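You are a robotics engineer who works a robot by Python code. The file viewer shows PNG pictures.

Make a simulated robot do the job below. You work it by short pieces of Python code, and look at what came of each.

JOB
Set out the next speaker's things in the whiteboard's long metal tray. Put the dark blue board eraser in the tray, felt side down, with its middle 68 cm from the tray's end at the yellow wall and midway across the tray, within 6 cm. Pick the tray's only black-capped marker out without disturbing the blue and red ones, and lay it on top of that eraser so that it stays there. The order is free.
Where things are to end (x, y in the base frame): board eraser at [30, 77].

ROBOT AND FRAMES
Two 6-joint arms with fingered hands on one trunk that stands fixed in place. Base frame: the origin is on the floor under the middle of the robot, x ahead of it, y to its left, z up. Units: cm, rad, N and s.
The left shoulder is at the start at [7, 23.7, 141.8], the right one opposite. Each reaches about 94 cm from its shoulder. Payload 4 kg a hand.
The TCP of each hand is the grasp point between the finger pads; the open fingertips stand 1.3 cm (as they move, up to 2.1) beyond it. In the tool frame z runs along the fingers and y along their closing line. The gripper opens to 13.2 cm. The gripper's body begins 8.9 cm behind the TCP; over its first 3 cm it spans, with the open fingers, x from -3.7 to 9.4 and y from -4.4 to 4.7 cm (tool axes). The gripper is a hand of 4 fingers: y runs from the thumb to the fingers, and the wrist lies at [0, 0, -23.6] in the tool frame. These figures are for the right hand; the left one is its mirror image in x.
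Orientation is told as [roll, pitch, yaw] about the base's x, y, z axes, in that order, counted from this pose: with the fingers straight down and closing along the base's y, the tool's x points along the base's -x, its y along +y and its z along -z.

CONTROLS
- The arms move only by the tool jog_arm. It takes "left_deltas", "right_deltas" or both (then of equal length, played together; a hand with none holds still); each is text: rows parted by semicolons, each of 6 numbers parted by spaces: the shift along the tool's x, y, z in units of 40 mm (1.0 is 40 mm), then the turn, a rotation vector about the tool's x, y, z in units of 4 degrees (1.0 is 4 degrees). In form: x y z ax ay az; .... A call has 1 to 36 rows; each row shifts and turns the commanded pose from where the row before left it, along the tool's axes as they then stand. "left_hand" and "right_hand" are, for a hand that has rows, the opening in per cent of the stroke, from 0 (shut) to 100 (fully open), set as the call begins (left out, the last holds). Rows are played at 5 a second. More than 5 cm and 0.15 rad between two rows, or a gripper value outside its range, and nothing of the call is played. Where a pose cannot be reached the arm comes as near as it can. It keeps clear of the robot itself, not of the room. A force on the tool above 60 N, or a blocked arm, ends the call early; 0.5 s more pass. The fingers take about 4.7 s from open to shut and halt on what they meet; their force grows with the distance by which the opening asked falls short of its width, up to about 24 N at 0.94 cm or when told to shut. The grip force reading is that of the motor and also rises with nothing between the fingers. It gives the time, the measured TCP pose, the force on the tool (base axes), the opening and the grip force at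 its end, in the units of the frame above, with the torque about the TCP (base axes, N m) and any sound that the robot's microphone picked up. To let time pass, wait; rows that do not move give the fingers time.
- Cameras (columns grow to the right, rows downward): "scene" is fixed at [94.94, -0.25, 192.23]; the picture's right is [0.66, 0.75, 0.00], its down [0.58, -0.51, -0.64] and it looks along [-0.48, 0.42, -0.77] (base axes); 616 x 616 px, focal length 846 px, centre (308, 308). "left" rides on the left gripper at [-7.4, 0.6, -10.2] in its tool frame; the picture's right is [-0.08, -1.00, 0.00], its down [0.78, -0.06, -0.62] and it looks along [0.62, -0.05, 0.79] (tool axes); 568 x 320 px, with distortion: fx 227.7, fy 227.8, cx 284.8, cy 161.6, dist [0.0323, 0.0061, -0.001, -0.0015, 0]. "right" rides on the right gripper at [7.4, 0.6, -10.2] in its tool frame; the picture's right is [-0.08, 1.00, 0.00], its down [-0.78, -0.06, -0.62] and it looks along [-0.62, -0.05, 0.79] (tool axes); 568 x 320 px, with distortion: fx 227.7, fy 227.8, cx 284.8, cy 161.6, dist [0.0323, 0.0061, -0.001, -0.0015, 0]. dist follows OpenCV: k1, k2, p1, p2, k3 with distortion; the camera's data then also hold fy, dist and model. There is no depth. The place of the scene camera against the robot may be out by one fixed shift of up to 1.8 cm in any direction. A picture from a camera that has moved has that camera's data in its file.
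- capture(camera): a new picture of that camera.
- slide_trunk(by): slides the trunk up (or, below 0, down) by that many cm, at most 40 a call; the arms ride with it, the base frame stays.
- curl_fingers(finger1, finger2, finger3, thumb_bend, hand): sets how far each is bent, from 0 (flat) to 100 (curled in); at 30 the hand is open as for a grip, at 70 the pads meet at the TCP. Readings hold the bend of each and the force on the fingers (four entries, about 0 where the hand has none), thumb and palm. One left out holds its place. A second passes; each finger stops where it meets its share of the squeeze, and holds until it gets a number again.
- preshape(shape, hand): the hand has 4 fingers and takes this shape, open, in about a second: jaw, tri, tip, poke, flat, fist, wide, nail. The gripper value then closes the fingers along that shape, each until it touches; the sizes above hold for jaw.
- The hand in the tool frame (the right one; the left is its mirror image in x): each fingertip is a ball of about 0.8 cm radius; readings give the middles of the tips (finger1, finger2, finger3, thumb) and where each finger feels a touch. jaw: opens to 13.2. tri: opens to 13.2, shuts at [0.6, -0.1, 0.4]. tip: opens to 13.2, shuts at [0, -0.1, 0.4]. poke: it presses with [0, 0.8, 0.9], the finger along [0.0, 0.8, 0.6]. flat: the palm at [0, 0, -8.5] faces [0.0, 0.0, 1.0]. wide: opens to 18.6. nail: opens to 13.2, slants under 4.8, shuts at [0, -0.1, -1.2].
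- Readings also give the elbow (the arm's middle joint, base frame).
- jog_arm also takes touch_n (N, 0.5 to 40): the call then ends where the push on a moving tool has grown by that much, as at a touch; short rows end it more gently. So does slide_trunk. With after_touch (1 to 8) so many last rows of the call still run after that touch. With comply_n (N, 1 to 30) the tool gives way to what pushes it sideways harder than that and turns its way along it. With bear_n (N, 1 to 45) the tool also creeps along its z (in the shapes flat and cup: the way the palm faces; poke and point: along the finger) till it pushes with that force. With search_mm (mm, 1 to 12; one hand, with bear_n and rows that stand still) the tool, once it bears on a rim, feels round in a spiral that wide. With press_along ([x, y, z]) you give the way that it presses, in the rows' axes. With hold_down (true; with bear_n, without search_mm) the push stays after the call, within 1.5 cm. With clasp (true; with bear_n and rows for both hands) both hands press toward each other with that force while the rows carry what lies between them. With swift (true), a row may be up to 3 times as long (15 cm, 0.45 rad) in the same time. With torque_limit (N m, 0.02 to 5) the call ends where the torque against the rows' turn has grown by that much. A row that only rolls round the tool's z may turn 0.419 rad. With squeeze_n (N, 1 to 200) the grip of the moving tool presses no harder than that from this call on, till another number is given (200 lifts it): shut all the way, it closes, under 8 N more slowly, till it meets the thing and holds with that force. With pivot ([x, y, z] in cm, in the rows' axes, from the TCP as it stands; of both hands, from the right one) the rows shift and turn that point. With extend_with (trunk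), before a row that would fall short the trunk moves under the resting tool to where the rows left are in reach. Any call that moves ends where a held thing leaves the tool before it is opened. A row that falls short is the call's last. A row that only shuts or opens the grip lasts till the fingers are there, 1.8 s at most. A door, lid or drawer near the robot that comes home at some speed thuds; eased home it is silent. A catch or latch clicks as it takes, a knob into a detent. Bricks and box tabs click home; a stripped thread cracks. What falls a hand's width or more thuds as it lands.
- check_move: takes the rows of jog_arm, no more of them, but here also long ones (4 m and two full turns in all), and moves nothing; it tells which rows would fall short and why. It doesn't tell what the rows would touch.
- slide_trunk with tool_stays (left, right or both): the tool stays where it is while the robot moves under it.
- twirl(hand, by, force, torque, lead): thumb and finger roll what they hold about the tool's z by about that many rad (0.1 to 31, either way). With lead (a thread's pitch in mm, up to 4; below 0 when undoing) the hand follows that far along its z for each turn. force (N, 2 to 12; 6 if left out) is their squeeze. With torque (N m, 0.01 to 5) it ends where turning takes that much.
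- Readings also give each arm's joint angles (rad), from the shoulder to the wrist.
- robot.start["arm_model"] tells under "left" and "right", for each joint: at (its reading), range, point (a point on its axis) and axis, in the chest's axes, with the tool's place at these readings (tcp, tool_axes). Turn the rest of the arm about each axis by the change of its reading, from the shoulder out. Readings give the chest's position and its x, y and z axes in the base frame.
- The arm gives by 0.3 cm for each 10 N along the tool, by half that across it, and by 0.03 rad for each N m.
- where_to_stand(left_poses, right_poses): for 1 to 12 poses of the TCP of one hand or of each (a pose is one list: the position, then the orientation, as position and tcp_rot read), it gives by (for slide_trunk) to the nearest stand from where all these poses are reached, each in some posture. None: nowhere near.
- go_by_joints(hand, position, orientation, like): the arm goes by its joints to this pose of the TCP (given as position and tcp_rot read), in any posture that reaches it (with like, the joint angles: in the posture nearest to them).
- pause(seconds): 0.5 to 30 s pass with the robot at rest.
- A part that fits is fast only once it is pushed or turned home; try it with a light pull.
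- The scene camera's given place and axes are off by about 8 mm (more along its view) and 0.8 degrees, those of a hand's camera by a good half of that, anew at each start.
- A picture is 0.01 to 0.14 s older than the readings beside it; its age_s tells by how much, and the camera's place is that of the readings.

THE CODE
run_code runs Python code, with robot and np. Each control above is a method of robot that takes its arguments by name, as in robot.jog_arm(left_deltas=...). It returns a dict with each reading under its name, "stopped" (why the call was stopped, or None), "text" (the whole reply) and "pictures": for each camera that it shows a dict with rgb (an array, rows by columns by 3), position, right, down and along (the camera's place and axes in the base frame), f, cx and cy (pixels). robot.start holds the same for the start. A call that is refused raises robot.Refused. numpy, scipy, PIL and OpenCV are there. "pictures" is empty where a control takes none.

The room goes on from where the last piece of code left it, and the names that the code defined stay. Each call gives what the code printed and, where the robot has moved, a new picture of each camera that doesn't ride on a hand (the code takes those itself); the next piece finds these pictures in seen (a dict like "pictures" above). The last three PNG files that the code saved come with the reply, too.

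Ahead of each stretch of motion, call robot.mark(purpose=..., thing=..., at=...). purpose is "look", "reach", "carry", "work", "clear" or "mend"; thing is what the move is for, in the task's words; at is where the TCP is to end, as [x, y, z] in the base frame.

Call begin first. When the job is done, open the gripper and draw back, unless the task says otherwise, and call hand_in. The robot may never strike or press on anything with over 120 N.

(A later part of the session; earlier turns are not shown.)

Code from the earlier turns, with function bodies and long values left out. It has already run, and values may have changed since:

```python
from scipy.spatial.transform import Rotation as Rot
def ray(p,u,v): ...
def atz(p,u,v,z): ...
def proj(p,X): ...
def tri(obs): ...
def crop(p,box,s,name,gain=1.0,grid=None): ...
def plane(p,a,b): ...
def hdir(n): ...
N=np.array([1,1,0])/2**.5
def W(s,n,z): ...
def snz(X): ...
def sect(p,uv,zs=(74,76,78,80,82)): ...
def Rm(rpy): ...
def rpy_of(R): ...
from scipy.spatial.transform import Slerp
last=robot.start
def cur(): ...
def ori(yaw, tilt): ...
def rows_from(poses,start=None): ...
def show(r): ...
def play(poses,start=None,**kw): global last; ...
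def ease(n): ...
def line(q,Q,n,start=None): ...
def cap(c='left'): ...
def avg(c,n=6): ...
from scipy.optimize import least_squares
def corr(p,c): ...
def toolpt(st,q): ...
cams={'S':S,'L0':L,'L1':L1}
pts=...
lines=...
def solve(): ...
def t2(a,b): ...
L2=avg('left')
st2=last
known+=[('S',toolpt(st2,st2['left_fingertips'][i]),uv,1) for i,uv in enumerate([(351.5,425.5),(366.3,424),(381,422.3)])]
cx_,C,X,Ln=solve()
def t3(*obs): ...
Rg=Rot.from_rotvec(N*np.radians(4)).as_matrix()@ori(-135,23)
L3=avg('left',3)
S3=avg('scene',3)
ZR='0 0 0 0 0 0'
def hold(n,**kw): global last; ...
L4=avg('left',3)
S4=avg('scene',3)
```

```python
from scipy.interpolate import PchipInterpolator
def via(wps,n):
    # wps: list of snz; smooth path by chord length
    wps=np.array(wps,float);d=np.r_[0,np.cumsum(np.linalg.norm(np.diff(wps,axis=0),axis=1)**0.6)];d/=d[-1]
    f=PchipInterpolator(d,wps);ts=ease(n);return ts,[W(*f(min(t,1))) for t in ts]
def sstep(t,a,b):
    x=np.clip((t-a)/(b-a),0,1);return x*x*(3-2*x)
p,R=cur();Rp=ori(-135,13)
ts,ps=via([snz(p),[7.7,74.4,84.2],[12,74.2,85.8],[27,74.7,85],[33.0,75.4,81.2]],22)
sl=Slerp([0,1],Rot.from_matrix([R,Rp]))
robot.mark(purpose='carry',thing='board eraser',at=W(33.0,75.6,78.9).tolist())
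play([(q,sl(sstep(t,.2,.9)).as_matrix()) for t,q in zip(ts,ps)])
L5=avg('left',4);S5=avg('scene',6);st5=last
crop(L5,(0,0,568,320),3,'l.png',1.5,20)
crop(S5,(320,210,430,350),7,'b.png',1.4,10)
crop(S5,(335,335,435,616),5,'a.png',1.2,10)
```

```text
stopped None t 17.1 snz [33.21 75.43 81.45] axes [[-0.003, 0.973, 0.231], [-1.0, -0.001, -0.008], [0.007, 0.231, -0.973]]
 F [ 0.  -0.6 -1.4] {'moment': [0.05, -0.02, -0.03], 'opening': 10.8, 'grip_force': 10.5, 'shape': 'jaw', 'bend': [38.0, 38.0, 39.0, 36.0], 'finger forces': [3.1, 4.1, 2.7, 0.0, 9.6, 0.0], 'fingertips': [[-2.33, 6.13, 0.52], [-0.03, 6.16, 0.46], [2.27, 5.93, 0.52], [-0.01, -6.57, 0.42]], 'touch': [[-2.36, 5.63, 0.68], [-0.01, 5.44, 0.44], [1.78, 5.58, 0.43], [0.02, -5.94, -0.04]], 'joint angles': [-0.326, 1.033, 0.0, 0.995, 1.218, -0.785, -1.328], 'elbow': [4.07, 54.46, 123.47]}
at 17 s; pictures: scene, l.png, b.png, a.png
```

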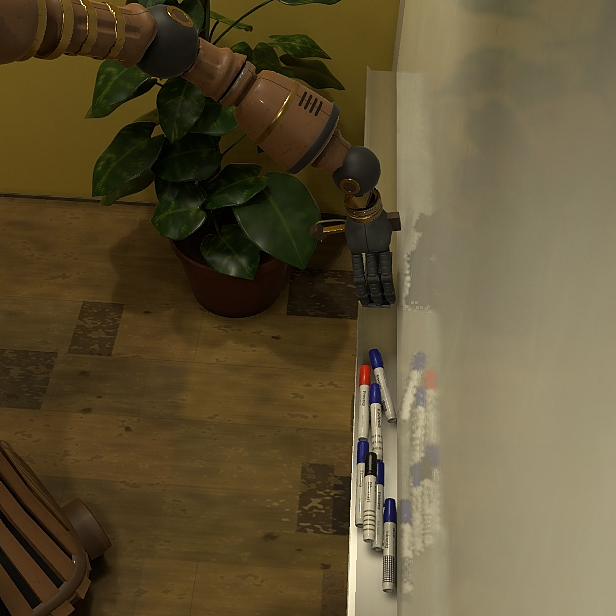

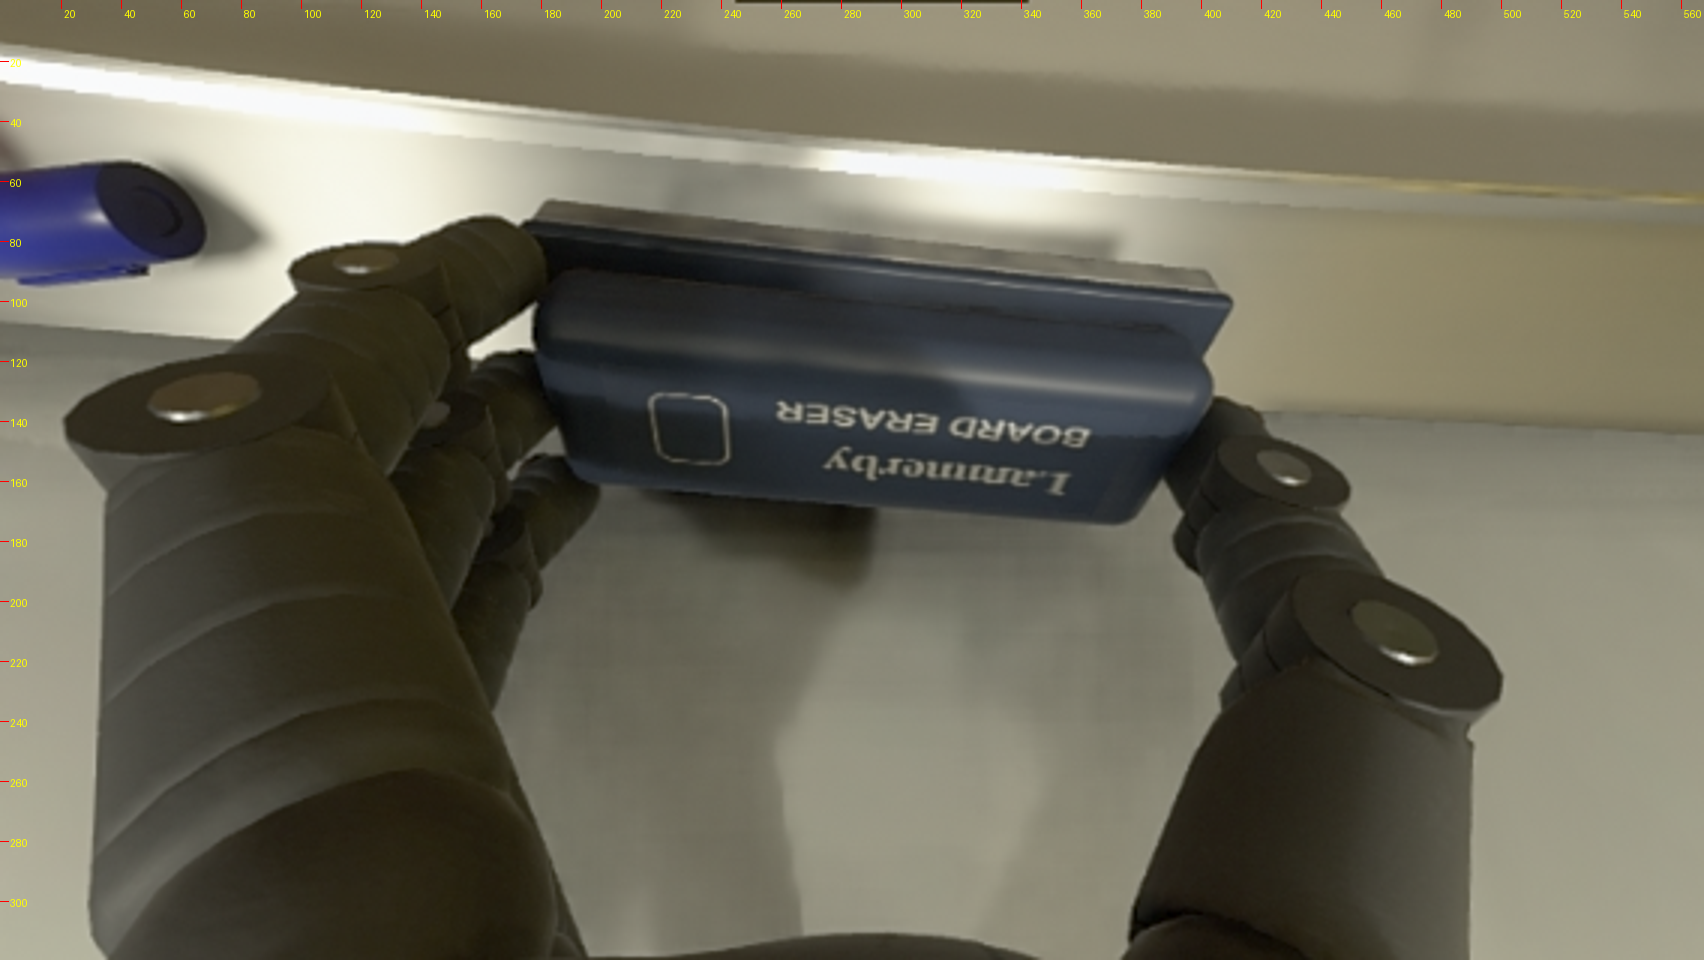

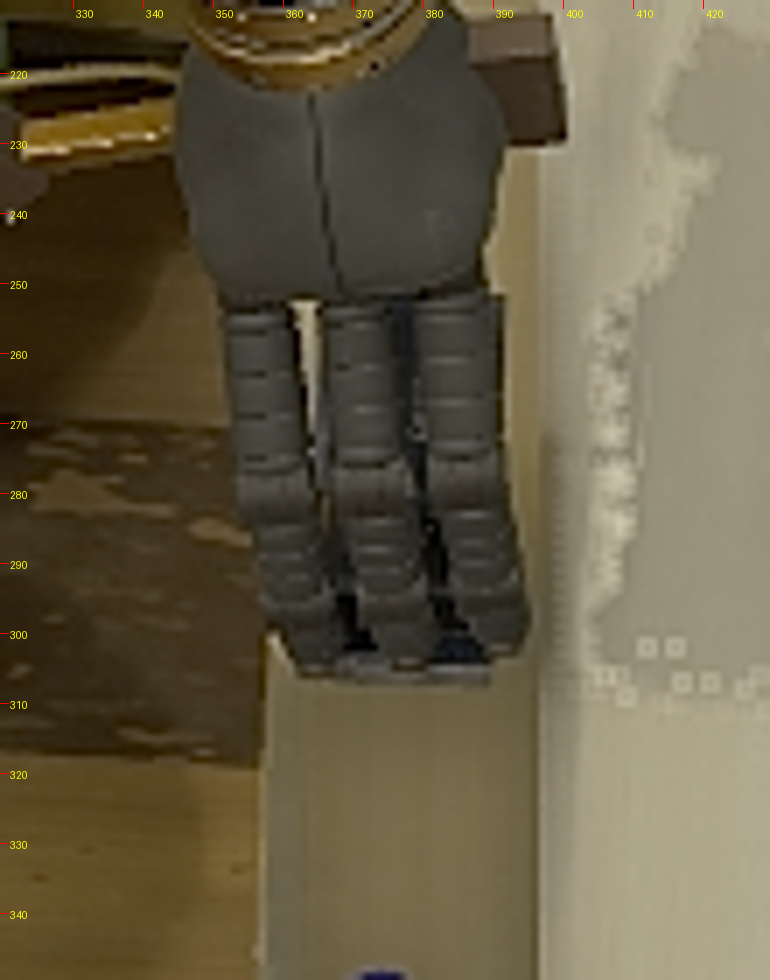

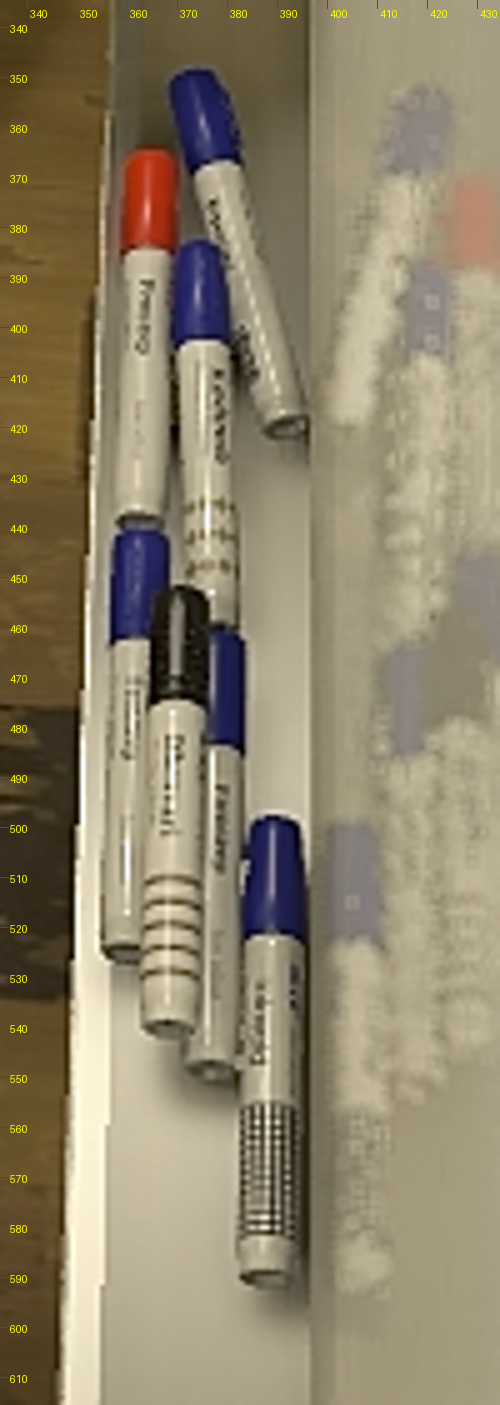

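```python
cams['L5']=L5
pts['bluetip']=[o for o in pts['bluetip'] if o[0]!='L0']+[('L5',50,69,1.5)]
lines['back']+=[('L5',5,107,1.5),('L5',70,112.5,1.5),('L5',425,137,1.5),('L5',560,144,1.5)]
lines['lip']+=[('L5',100,25,1.5),('L5',300,46,1.5),('L5',500,60.5,1.5)]
lines['crease']=[('L5',100,39,1.5),('L5',300,60,1.5),('L5',500,74,1.5),('S',354.3,600,1),('S',361.8,325,1),('L1',400,51,1)]
cx_,C,X,Ln=solve()
print('tray end',snz(atz(C['S'],383,70,76.3)))
# eraser pose in the hand
def CL(p):return corr(p,cx_[6:12])
def CS(p):return corr(p,cx_[:6])
keys=['logo','L','B','r_end','base1','base2'];E=np.array([W(*X[k]) for k in keys]);ec=W(7.75,74.8,81.6)
uv=np.array([(229,142.5),(351,160.5),(359,145),(263,137),(174,74),(410.5,98.5)])
def fitE(cam,uv,t0):
    f=lambda x:(proj(cam,(E-ec)@Rot.from_rotvec(x[:3]).as_matrix().T+x[3:])-uv).ravel()
    s=least_squares(f,np.r_[0,0,0,t0]);print('res',np.abs(s.fun).max().round(2),'rot snz deg',np.degrees(snz(s.x[:3])).round(1),'top centre',snz(s.x[3:]).round(2));return s.x
x=fitE(C['L5'],uv,W(33,75.5,82))
print([snz(q).round(2) for q in (E-ec)@Rot.from_rotvec(x[:3]).as_matrix().T+x[3:]])
```

```text
cost 28.066947525637076 159 [ 0.705  0.527  0.478  0.003  0.015 -0.011 -0.276  0.559  0.168  0.001
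  0.006 -0.006  0.821 -0.001]
logo [ 4.57 74.72 81.39] [0.05 0.08 0.11]
L [11.19 75.22 82.01] [0.09 0.11 0.14]
B [11.3  74.13 81.73] [0.09 0.11 0.15]
bluetip [18.96 74.96 77.02] [0.08 0.07 0.11]
kb [-5.66 74.86 78.43] [0.09 0.09 0.15]
ktail [-15.52  74.79  78.09] [0.12 0.1  0.18]
itail [-22.05  77.72  77.03] [0.13 0.11 0.19]
fb [-2.95 73.65 77.1 ] [0.1  0.11 0.18]
redb [11.59 72.99 76.63] [0.15 0.25 0.46]
r_end [ 6.25 74.23 81.26] [0.06 0.1  0.13]
base1 [ 1.87 72.83 78.79] [0.06 0.08 0.13]
base2 [13.94 72.9  79.69] [0.17 0.21 0.31]
back [79.07 76.28]
lip [72.07 77.27]
crease [73.15 76.61]
tray end [100.78170539  75.92452973  76.3       ]
res 1.43 rot snz deg [ 9.2 -2.6  0. ] top centre [33.16 75.31 81.76]
[array([29.98, 75.21, 81.7 ]), array([36.61, 75.78, 81.94]), array([36.72, 74.66, 81.84]), array([31.66, 74.7 , 81.58]), array([27.17, 72.95, 79.56]), array([39.27, 73.11, 79.9 ])]
at 17 s; pictures: none, as the robot has not moved
```

```python
Rp=Rot.from_rotvec(N*np.radians(-1)).as_matrix()@ori(-135,13)
a=line(W(33.15,75.58,79.5),Rp,5)
a+=[(W(33.15,75.58,79.5-0.15*i),Rp) for i in range(1,10)]
r=play(a,touch_n=2.5)
L6=avg('left',4);S6=avg('scene',4)
crop(L6,(0,0,568,320),3,'l.png',1.5,20)
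crop(S6,(320,210,430,350),7,'b.png',1.4,10)
```

```text
stopped stopped in row 10 (left hand): the force on the tool changed by as much as was asked; the commanded pose now lies on the row's line, as far along as the tool got t 19.6 snz [33.05 75.49 78.92] axes [[0.003, 0.974, 0.225], [-1.0, -0.001, 0.017], [-0.016, 0.225, -0.974]]
 F [1.1 1.8 0.9] {'moment': [-0.05, -0.07, 0.05], 'opening': 10.77, 'grip_force': 10.1, 'shape': 'jaw', 'bend': [38.0, 38.0, 39.0, 36.0], 'finger forces': [3.2, 4.0, 3.3, 0.0, 9.8, 0.0], 'fingertips': [[-2.33, 6.13, 0.52], [-0.03, 6.16, 0.46], [2.27, 5.93, 0.52], [-0.01, -6.57, 0.42]], 'touch': [[-2.24, 5.62, 0.78], [-0.03, 5.39, 0.53], [1.78, 5.57, 0.48], [-0.02, -5.91, -0.11]], 'joint angles': [-0.213, 0.958, 0.0, 0.859, 1.216, -0.787, -1.456], 'elbow': [5.51, 53.15, 120.93]}
at 20 s; pictures: scene, l.png, b.png
```

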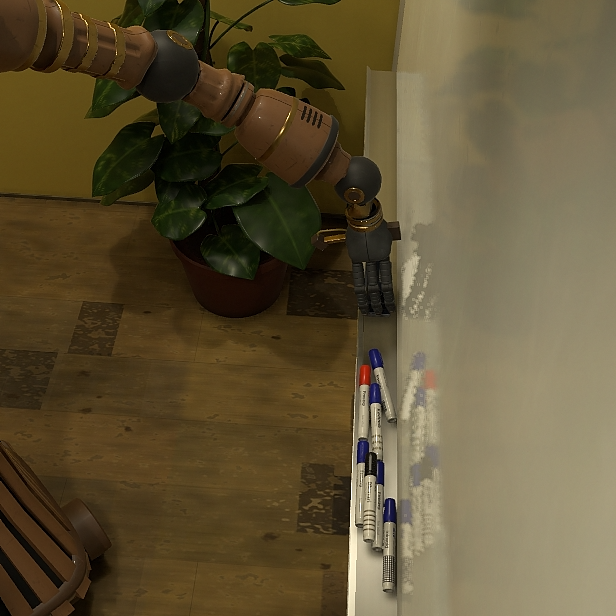

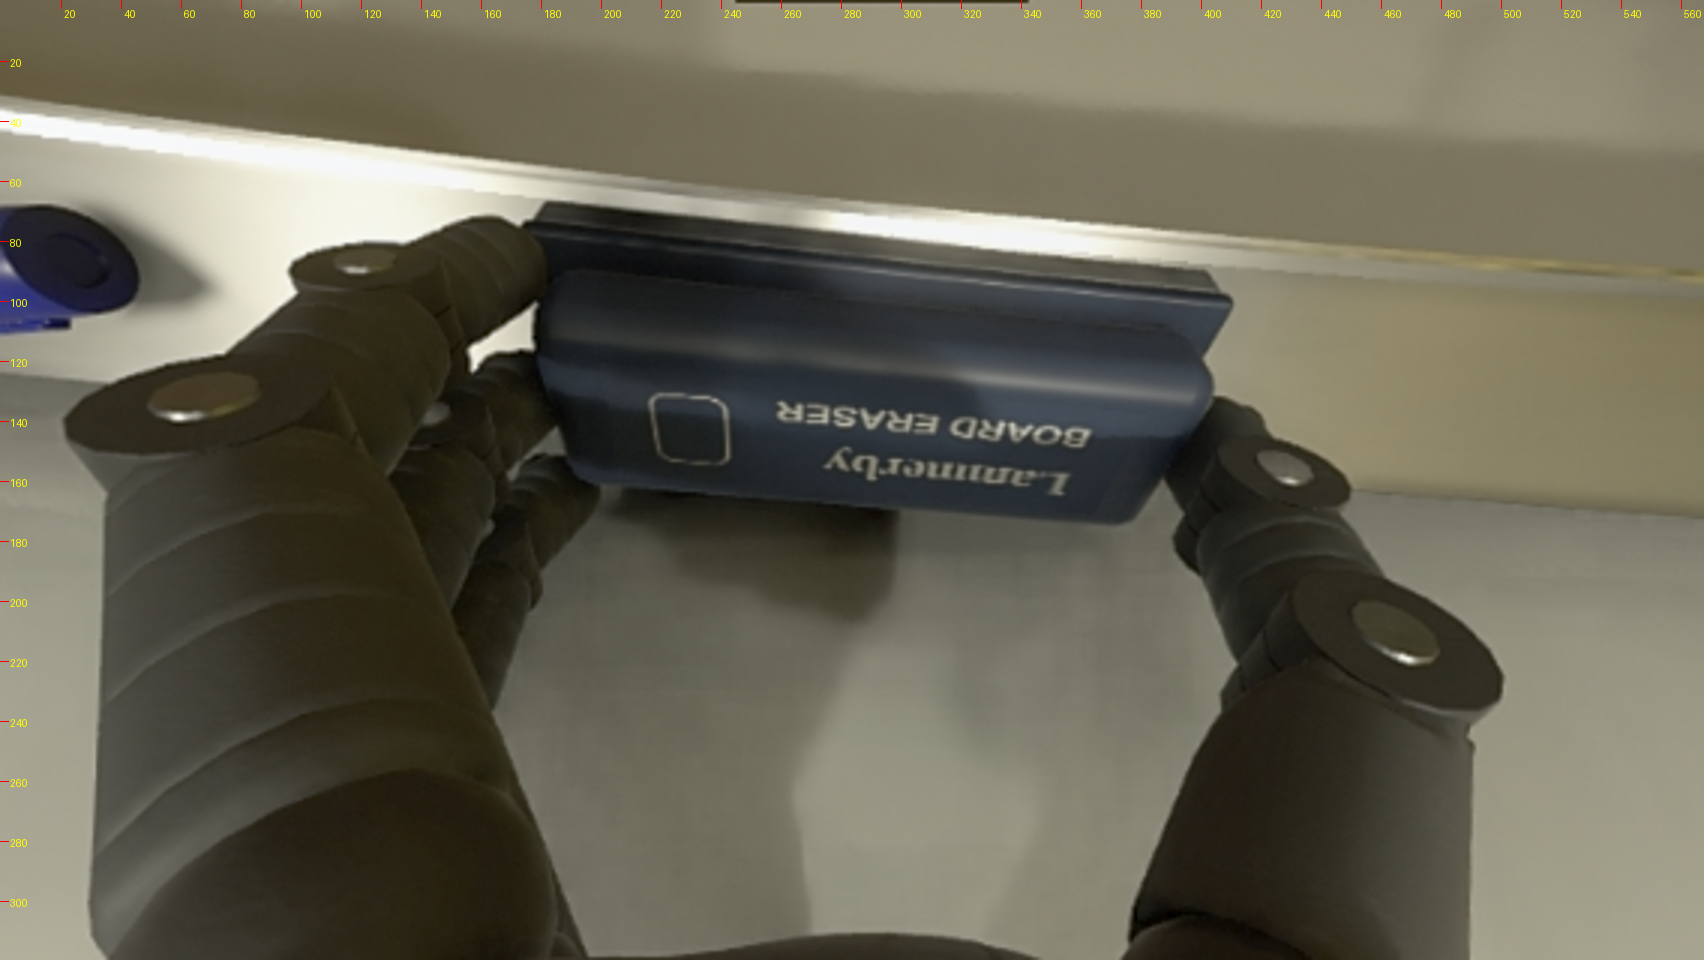

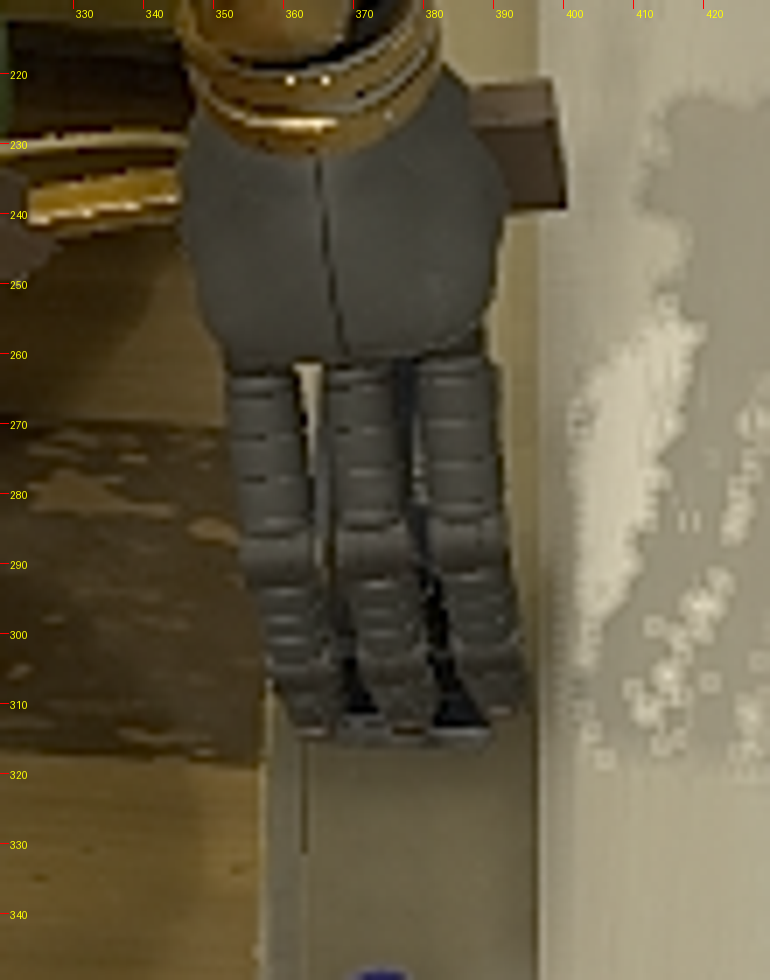

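```python
p,R=cur()
a=[(p+W(0,.15,-.02),R),(p+W(0,.28,-.06),R)]+[(p+W(0,.28,-.06-.1*i),R) for i in range(1,5)]
r=play(a,touch_n=2.5)
L6=avg('left',4);S6=avg('scene',4)
crop(L6,(0,0,568,320),3,'l.png',1.5,20)
crop(S6,(320,210,430,350),7,'b.png',1.4,10)
```

```text
stopped stopped in row 6 (left hand): the force on the tool changed by as much as was asked; the commanded pose now lies on the row's line, as far along as the tool got t 21.4 snz [33.09 75.87 78.86] axes [[0.005, 0.975, 0.223], [-1.0, 0.003, 0.012], [-0.011, 0.223, -0.975]]
 F [-0.4 -0.8  1.9] {'moment': [0.05, 0.08, 0.03], 'opening': 10.75, 'grip_force': 9.9, 'shape': 'jaw', 'bend': [38.0, 38.0, 39.0, 36.0], 'finger forces': [3.8, 4.0, 2.8, 0.1, 9.3, 0.0], 'fingertips': [[-2.33, 6.13, 0.52], [-0.03, 6.16, 0.46], [2.27, 5.93, 0.52], [-0.01, -6.57, 0.42]], 'touch': [[-2.29, 5.65, 0.78], [0.05, 5.59, 0.46], [1.8, 5.58, 0.3], [0.05, -5.95, -0.13]], 'joint angles': [-0.18, 0.948, 0.0, 0.827, 1.201, -0.798, -1.477], 'elbow': [6.24, 52.83, 120.78]}
at 21 s; pictures: scene, l.png, b.png
```

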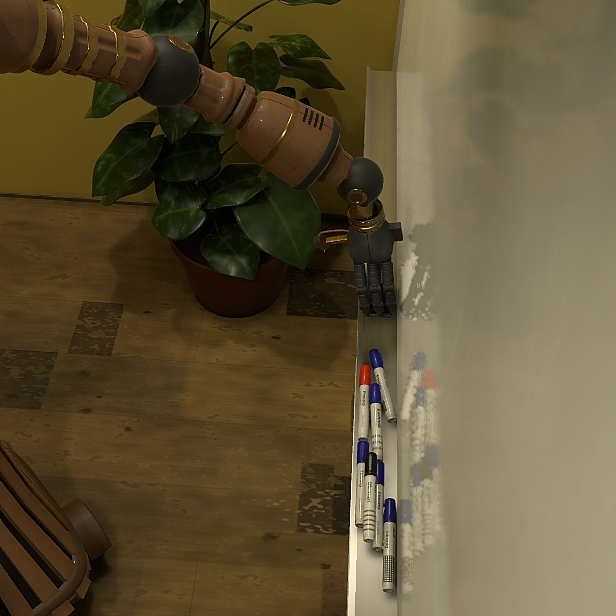

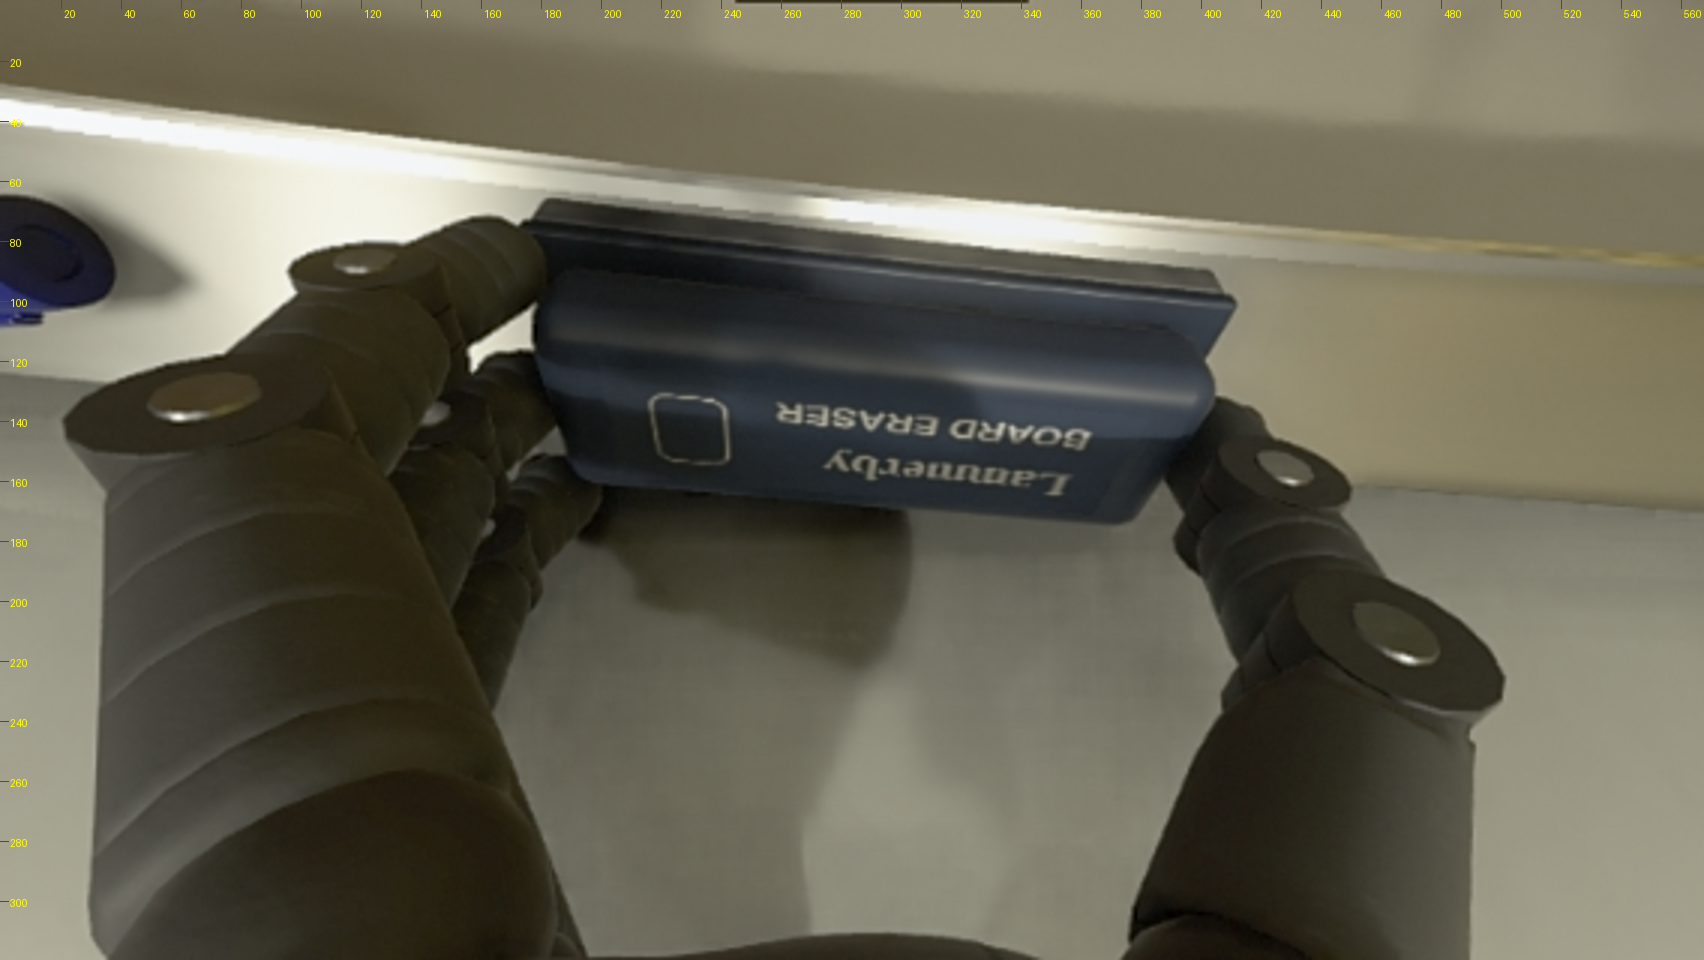

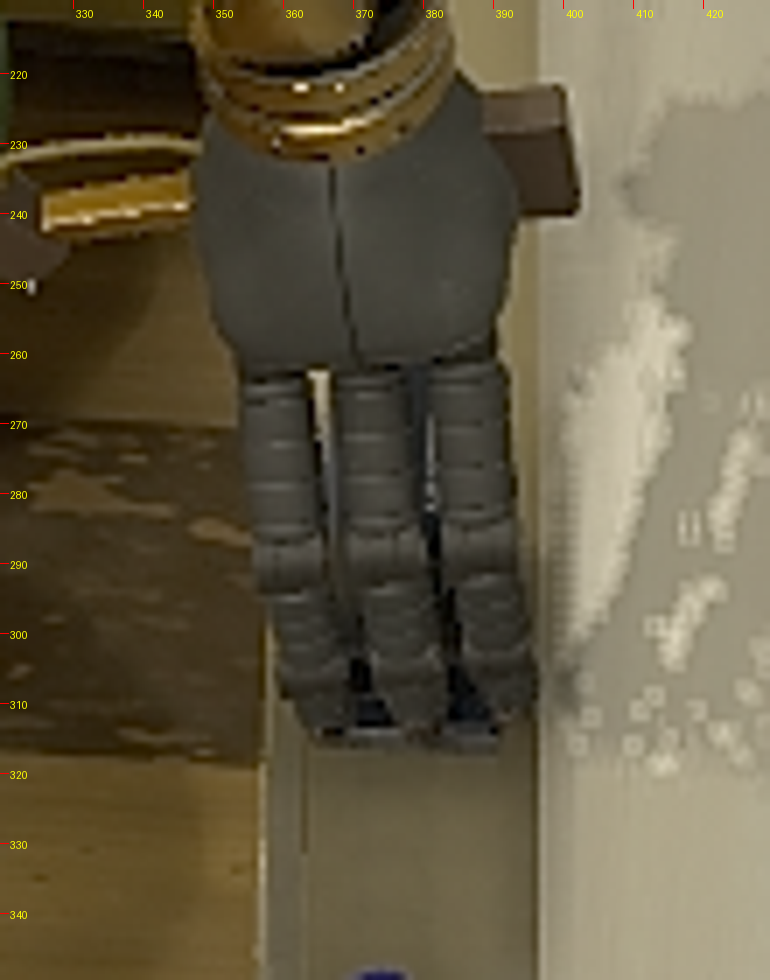

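```python
robot.mark(purpose='clear',thing='board eraser',at=cur()[0].tolist())
last=robot.preshape(shape='wide',hand='left');show(last)
L7=avg('left',5);S7=avg('scene',4);st7=last
crop(L7,(0,0,568,320),3,'l.png',1.5,20)
crop(L7,(160,50,430,190),6,'a.png',1.8,10)
crop(L3,(0,30,190,140),7,'b.png',1.9,10)
```

```text
stopped None t 22.3 snz [33.11 75.85 78.86] axes [[0.006, 0.974, 0.225], [-1.0, 0.003, 0.016], [-0.015, 0.225, -0.974]]
 F [ 0.6 -0.7  0.7] {'moment': [0.0, -0.02, -0.01], 'opening': 18.32, 'grip_force': 0.1, 'shape': 'wide', 'bend': [4.0, 5.0, 4.0, 0.0], 'finger forces': [0.1, 0.1, 0.0, 0.0, 0.0, 0.1], 'fingertips': [[-2.34, 10.07, -1.14], [-0.05, 10.01, -1.02], [2.25, 10.03, -1.12], [0.04, -9.78, -1.26]], 'joint angles': [-0.18, 0.948, 0.0, 0.824, 1.208, -0.794, -1.484], 'elbow': [6.39, 52.75, 120.73]}
at 22 s; pictures: scene, l.png, a.png, b.png
```

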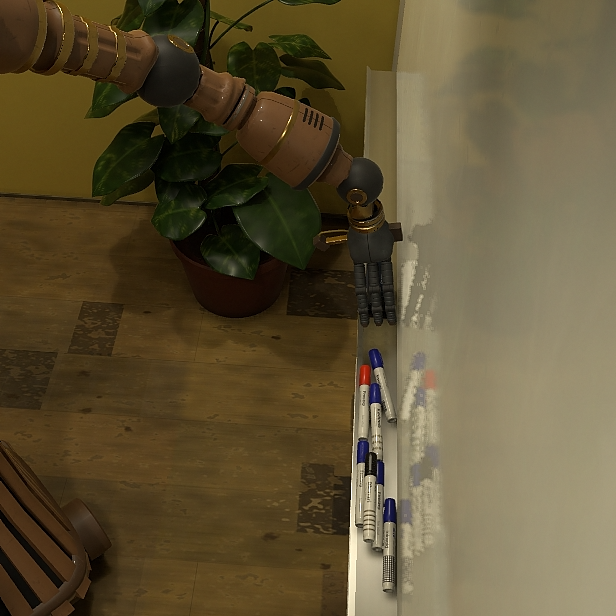

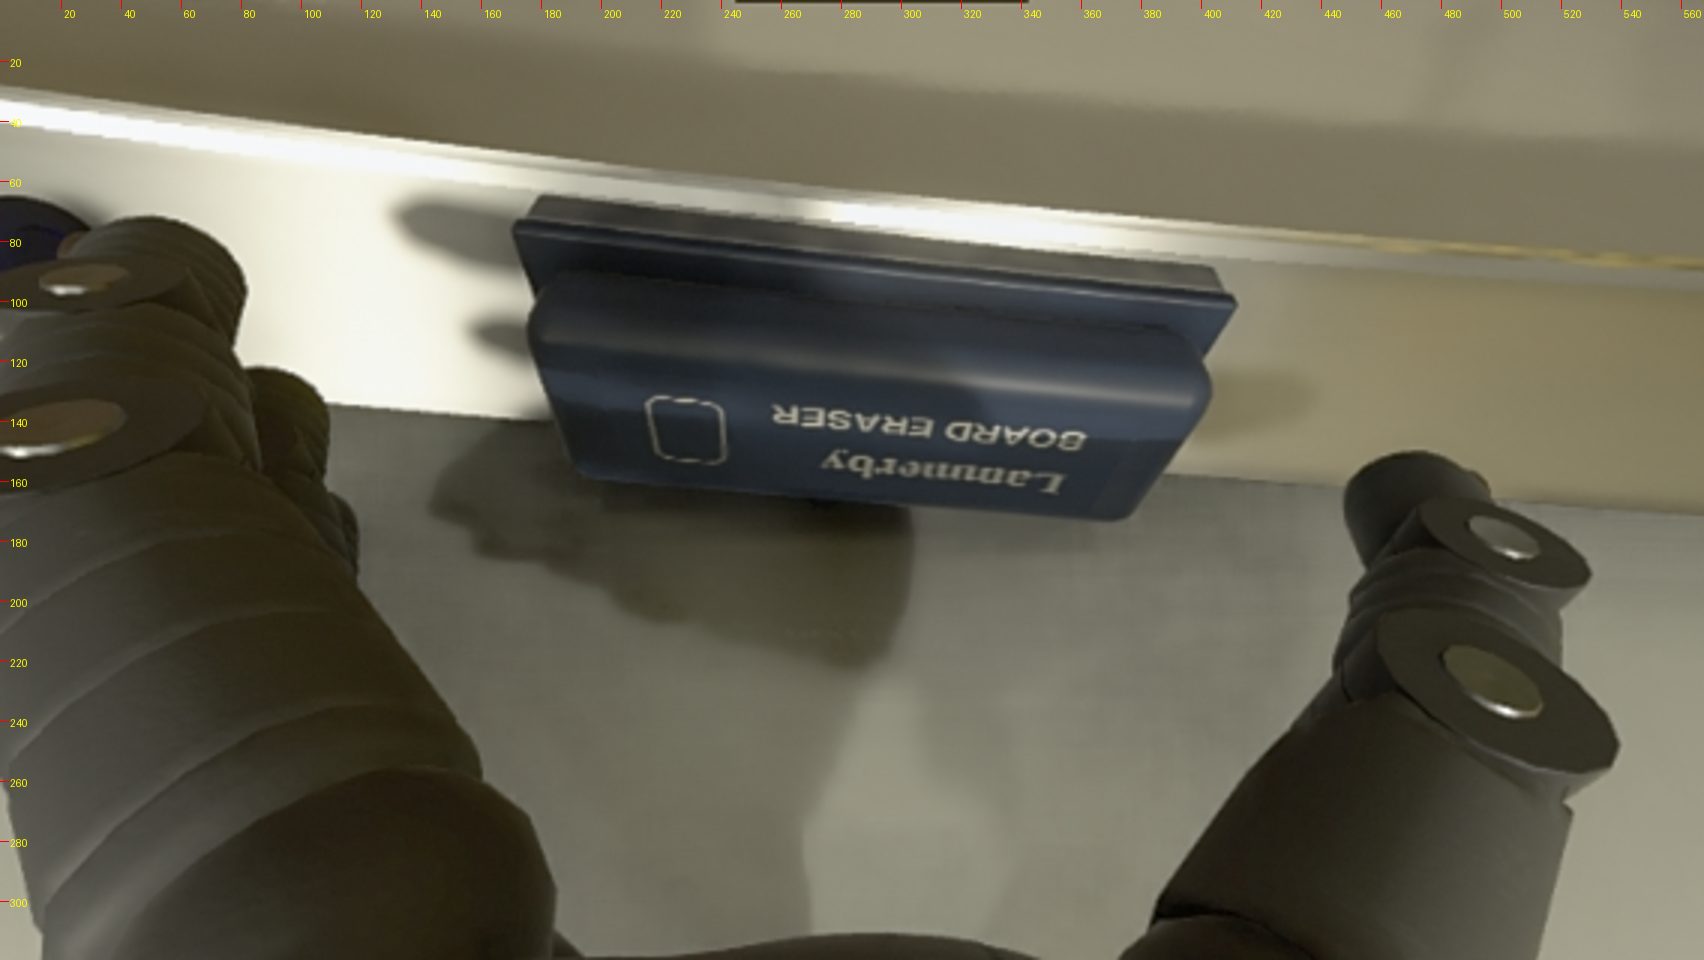

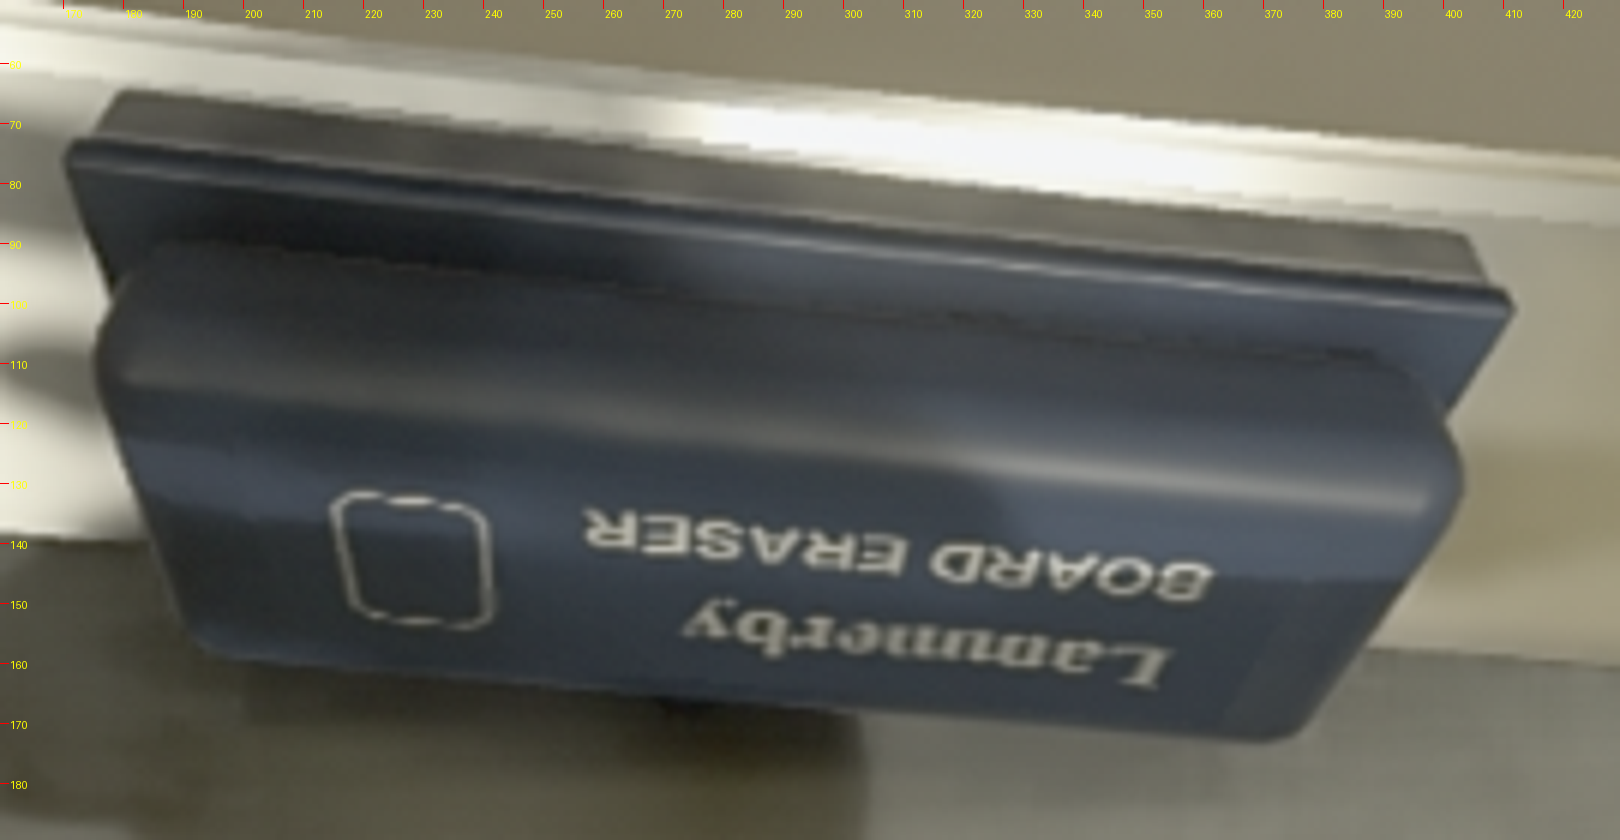

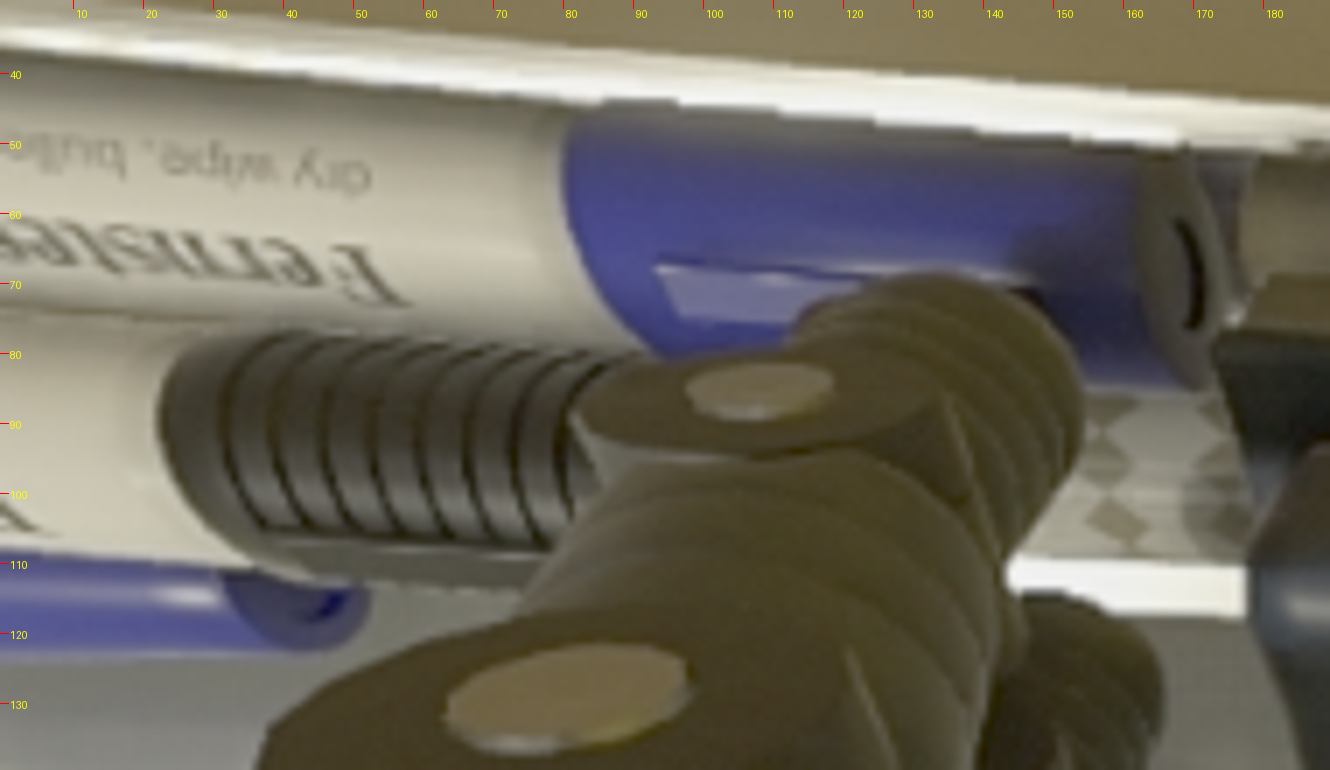

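```python
xE=fitE(CL(L7),np.array([(228,142.7),(348.5,160),(357.5,145.7),(261.5,137.3),(170,74.5),(412,99.5)]),W(33,75.7,79.4))
print([snz(q).round(2) for q in (E-ec)@Rot.from_rotvec(xE[:3]).as_matrix().T+xE[3:]])
p,R=cur();Rk=ori(-135,11)
ts,ps=via([snz(p),[32.8,75.0,82.3],[27,74.2,84.8],[-2,73.8,85],[-8.6,74.3,82]],24)
sl=Slerp([0,1],Rot.from_matrix([R,Rk]))
robot.mark(purpose='reach',thing='black-capped marker',at=W(-8.6,74.8,78.9).tolist())
play([(q,sl(sstep(t,.3,.9)).as_matrix()) for t,q in zip(ts,ps)],left_hand=85)
L8=avg('left',6);S8=avg('scene',6);st8=last
crop(L8,(0,0,568,320),3,'l.png',1.3,20)
crop(S8,(340,230,420,340),8,'b.png',1.5,10)
crop(S8,(310,420,430,616),5,'a.png',1.3,10)
```

```text
res 0.91 rot snz deg [15.  -4.   0.4] top centre [32.97 75.8  79.06]
[array([29.78, 75.72, 79.09]), array([36.42, 76.26, 79.11]), array([36.52, 75.13, 79.12]), array([31.45, 75.19, 78.98]), array([26.91, 73.27, 77.26]), array([39.02, 73.37, 77.29])]
stopped None t 27.6 snz [-8.68 74.14 81.96] axes [[0.004, 0.982, 0.189], [-1.0, 0.004, 0.001], [-0.0, 0.189, -0.982]]
 F [-0.4  0.5 -0.9] {'moment': [0.02, 0.0, 0.0], 'opening': 15.7, 'grip_force': 0.1, 'shape': 'wide', 'bend': [18.0, 18.0, 18.0, 9.0], 'finger forces': [0.1, 0.0, 0.0, 0.0, 0.1, 0.0], 'fingertips': [[-2.28, 8.71, -0.22], [0.05, 8.73, -0.33], [2.26, 8.65, -0.31], [0.06, -8.84, -0.53]], 'joint angles': [0.379, 0.36, 0.0, 1.059, 0.225, -1.314, -0.937], 'elbow': [22.02, 36.26, 111.95]}
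at 28 s; pictures: scene, l.png, b.png, a.png
```

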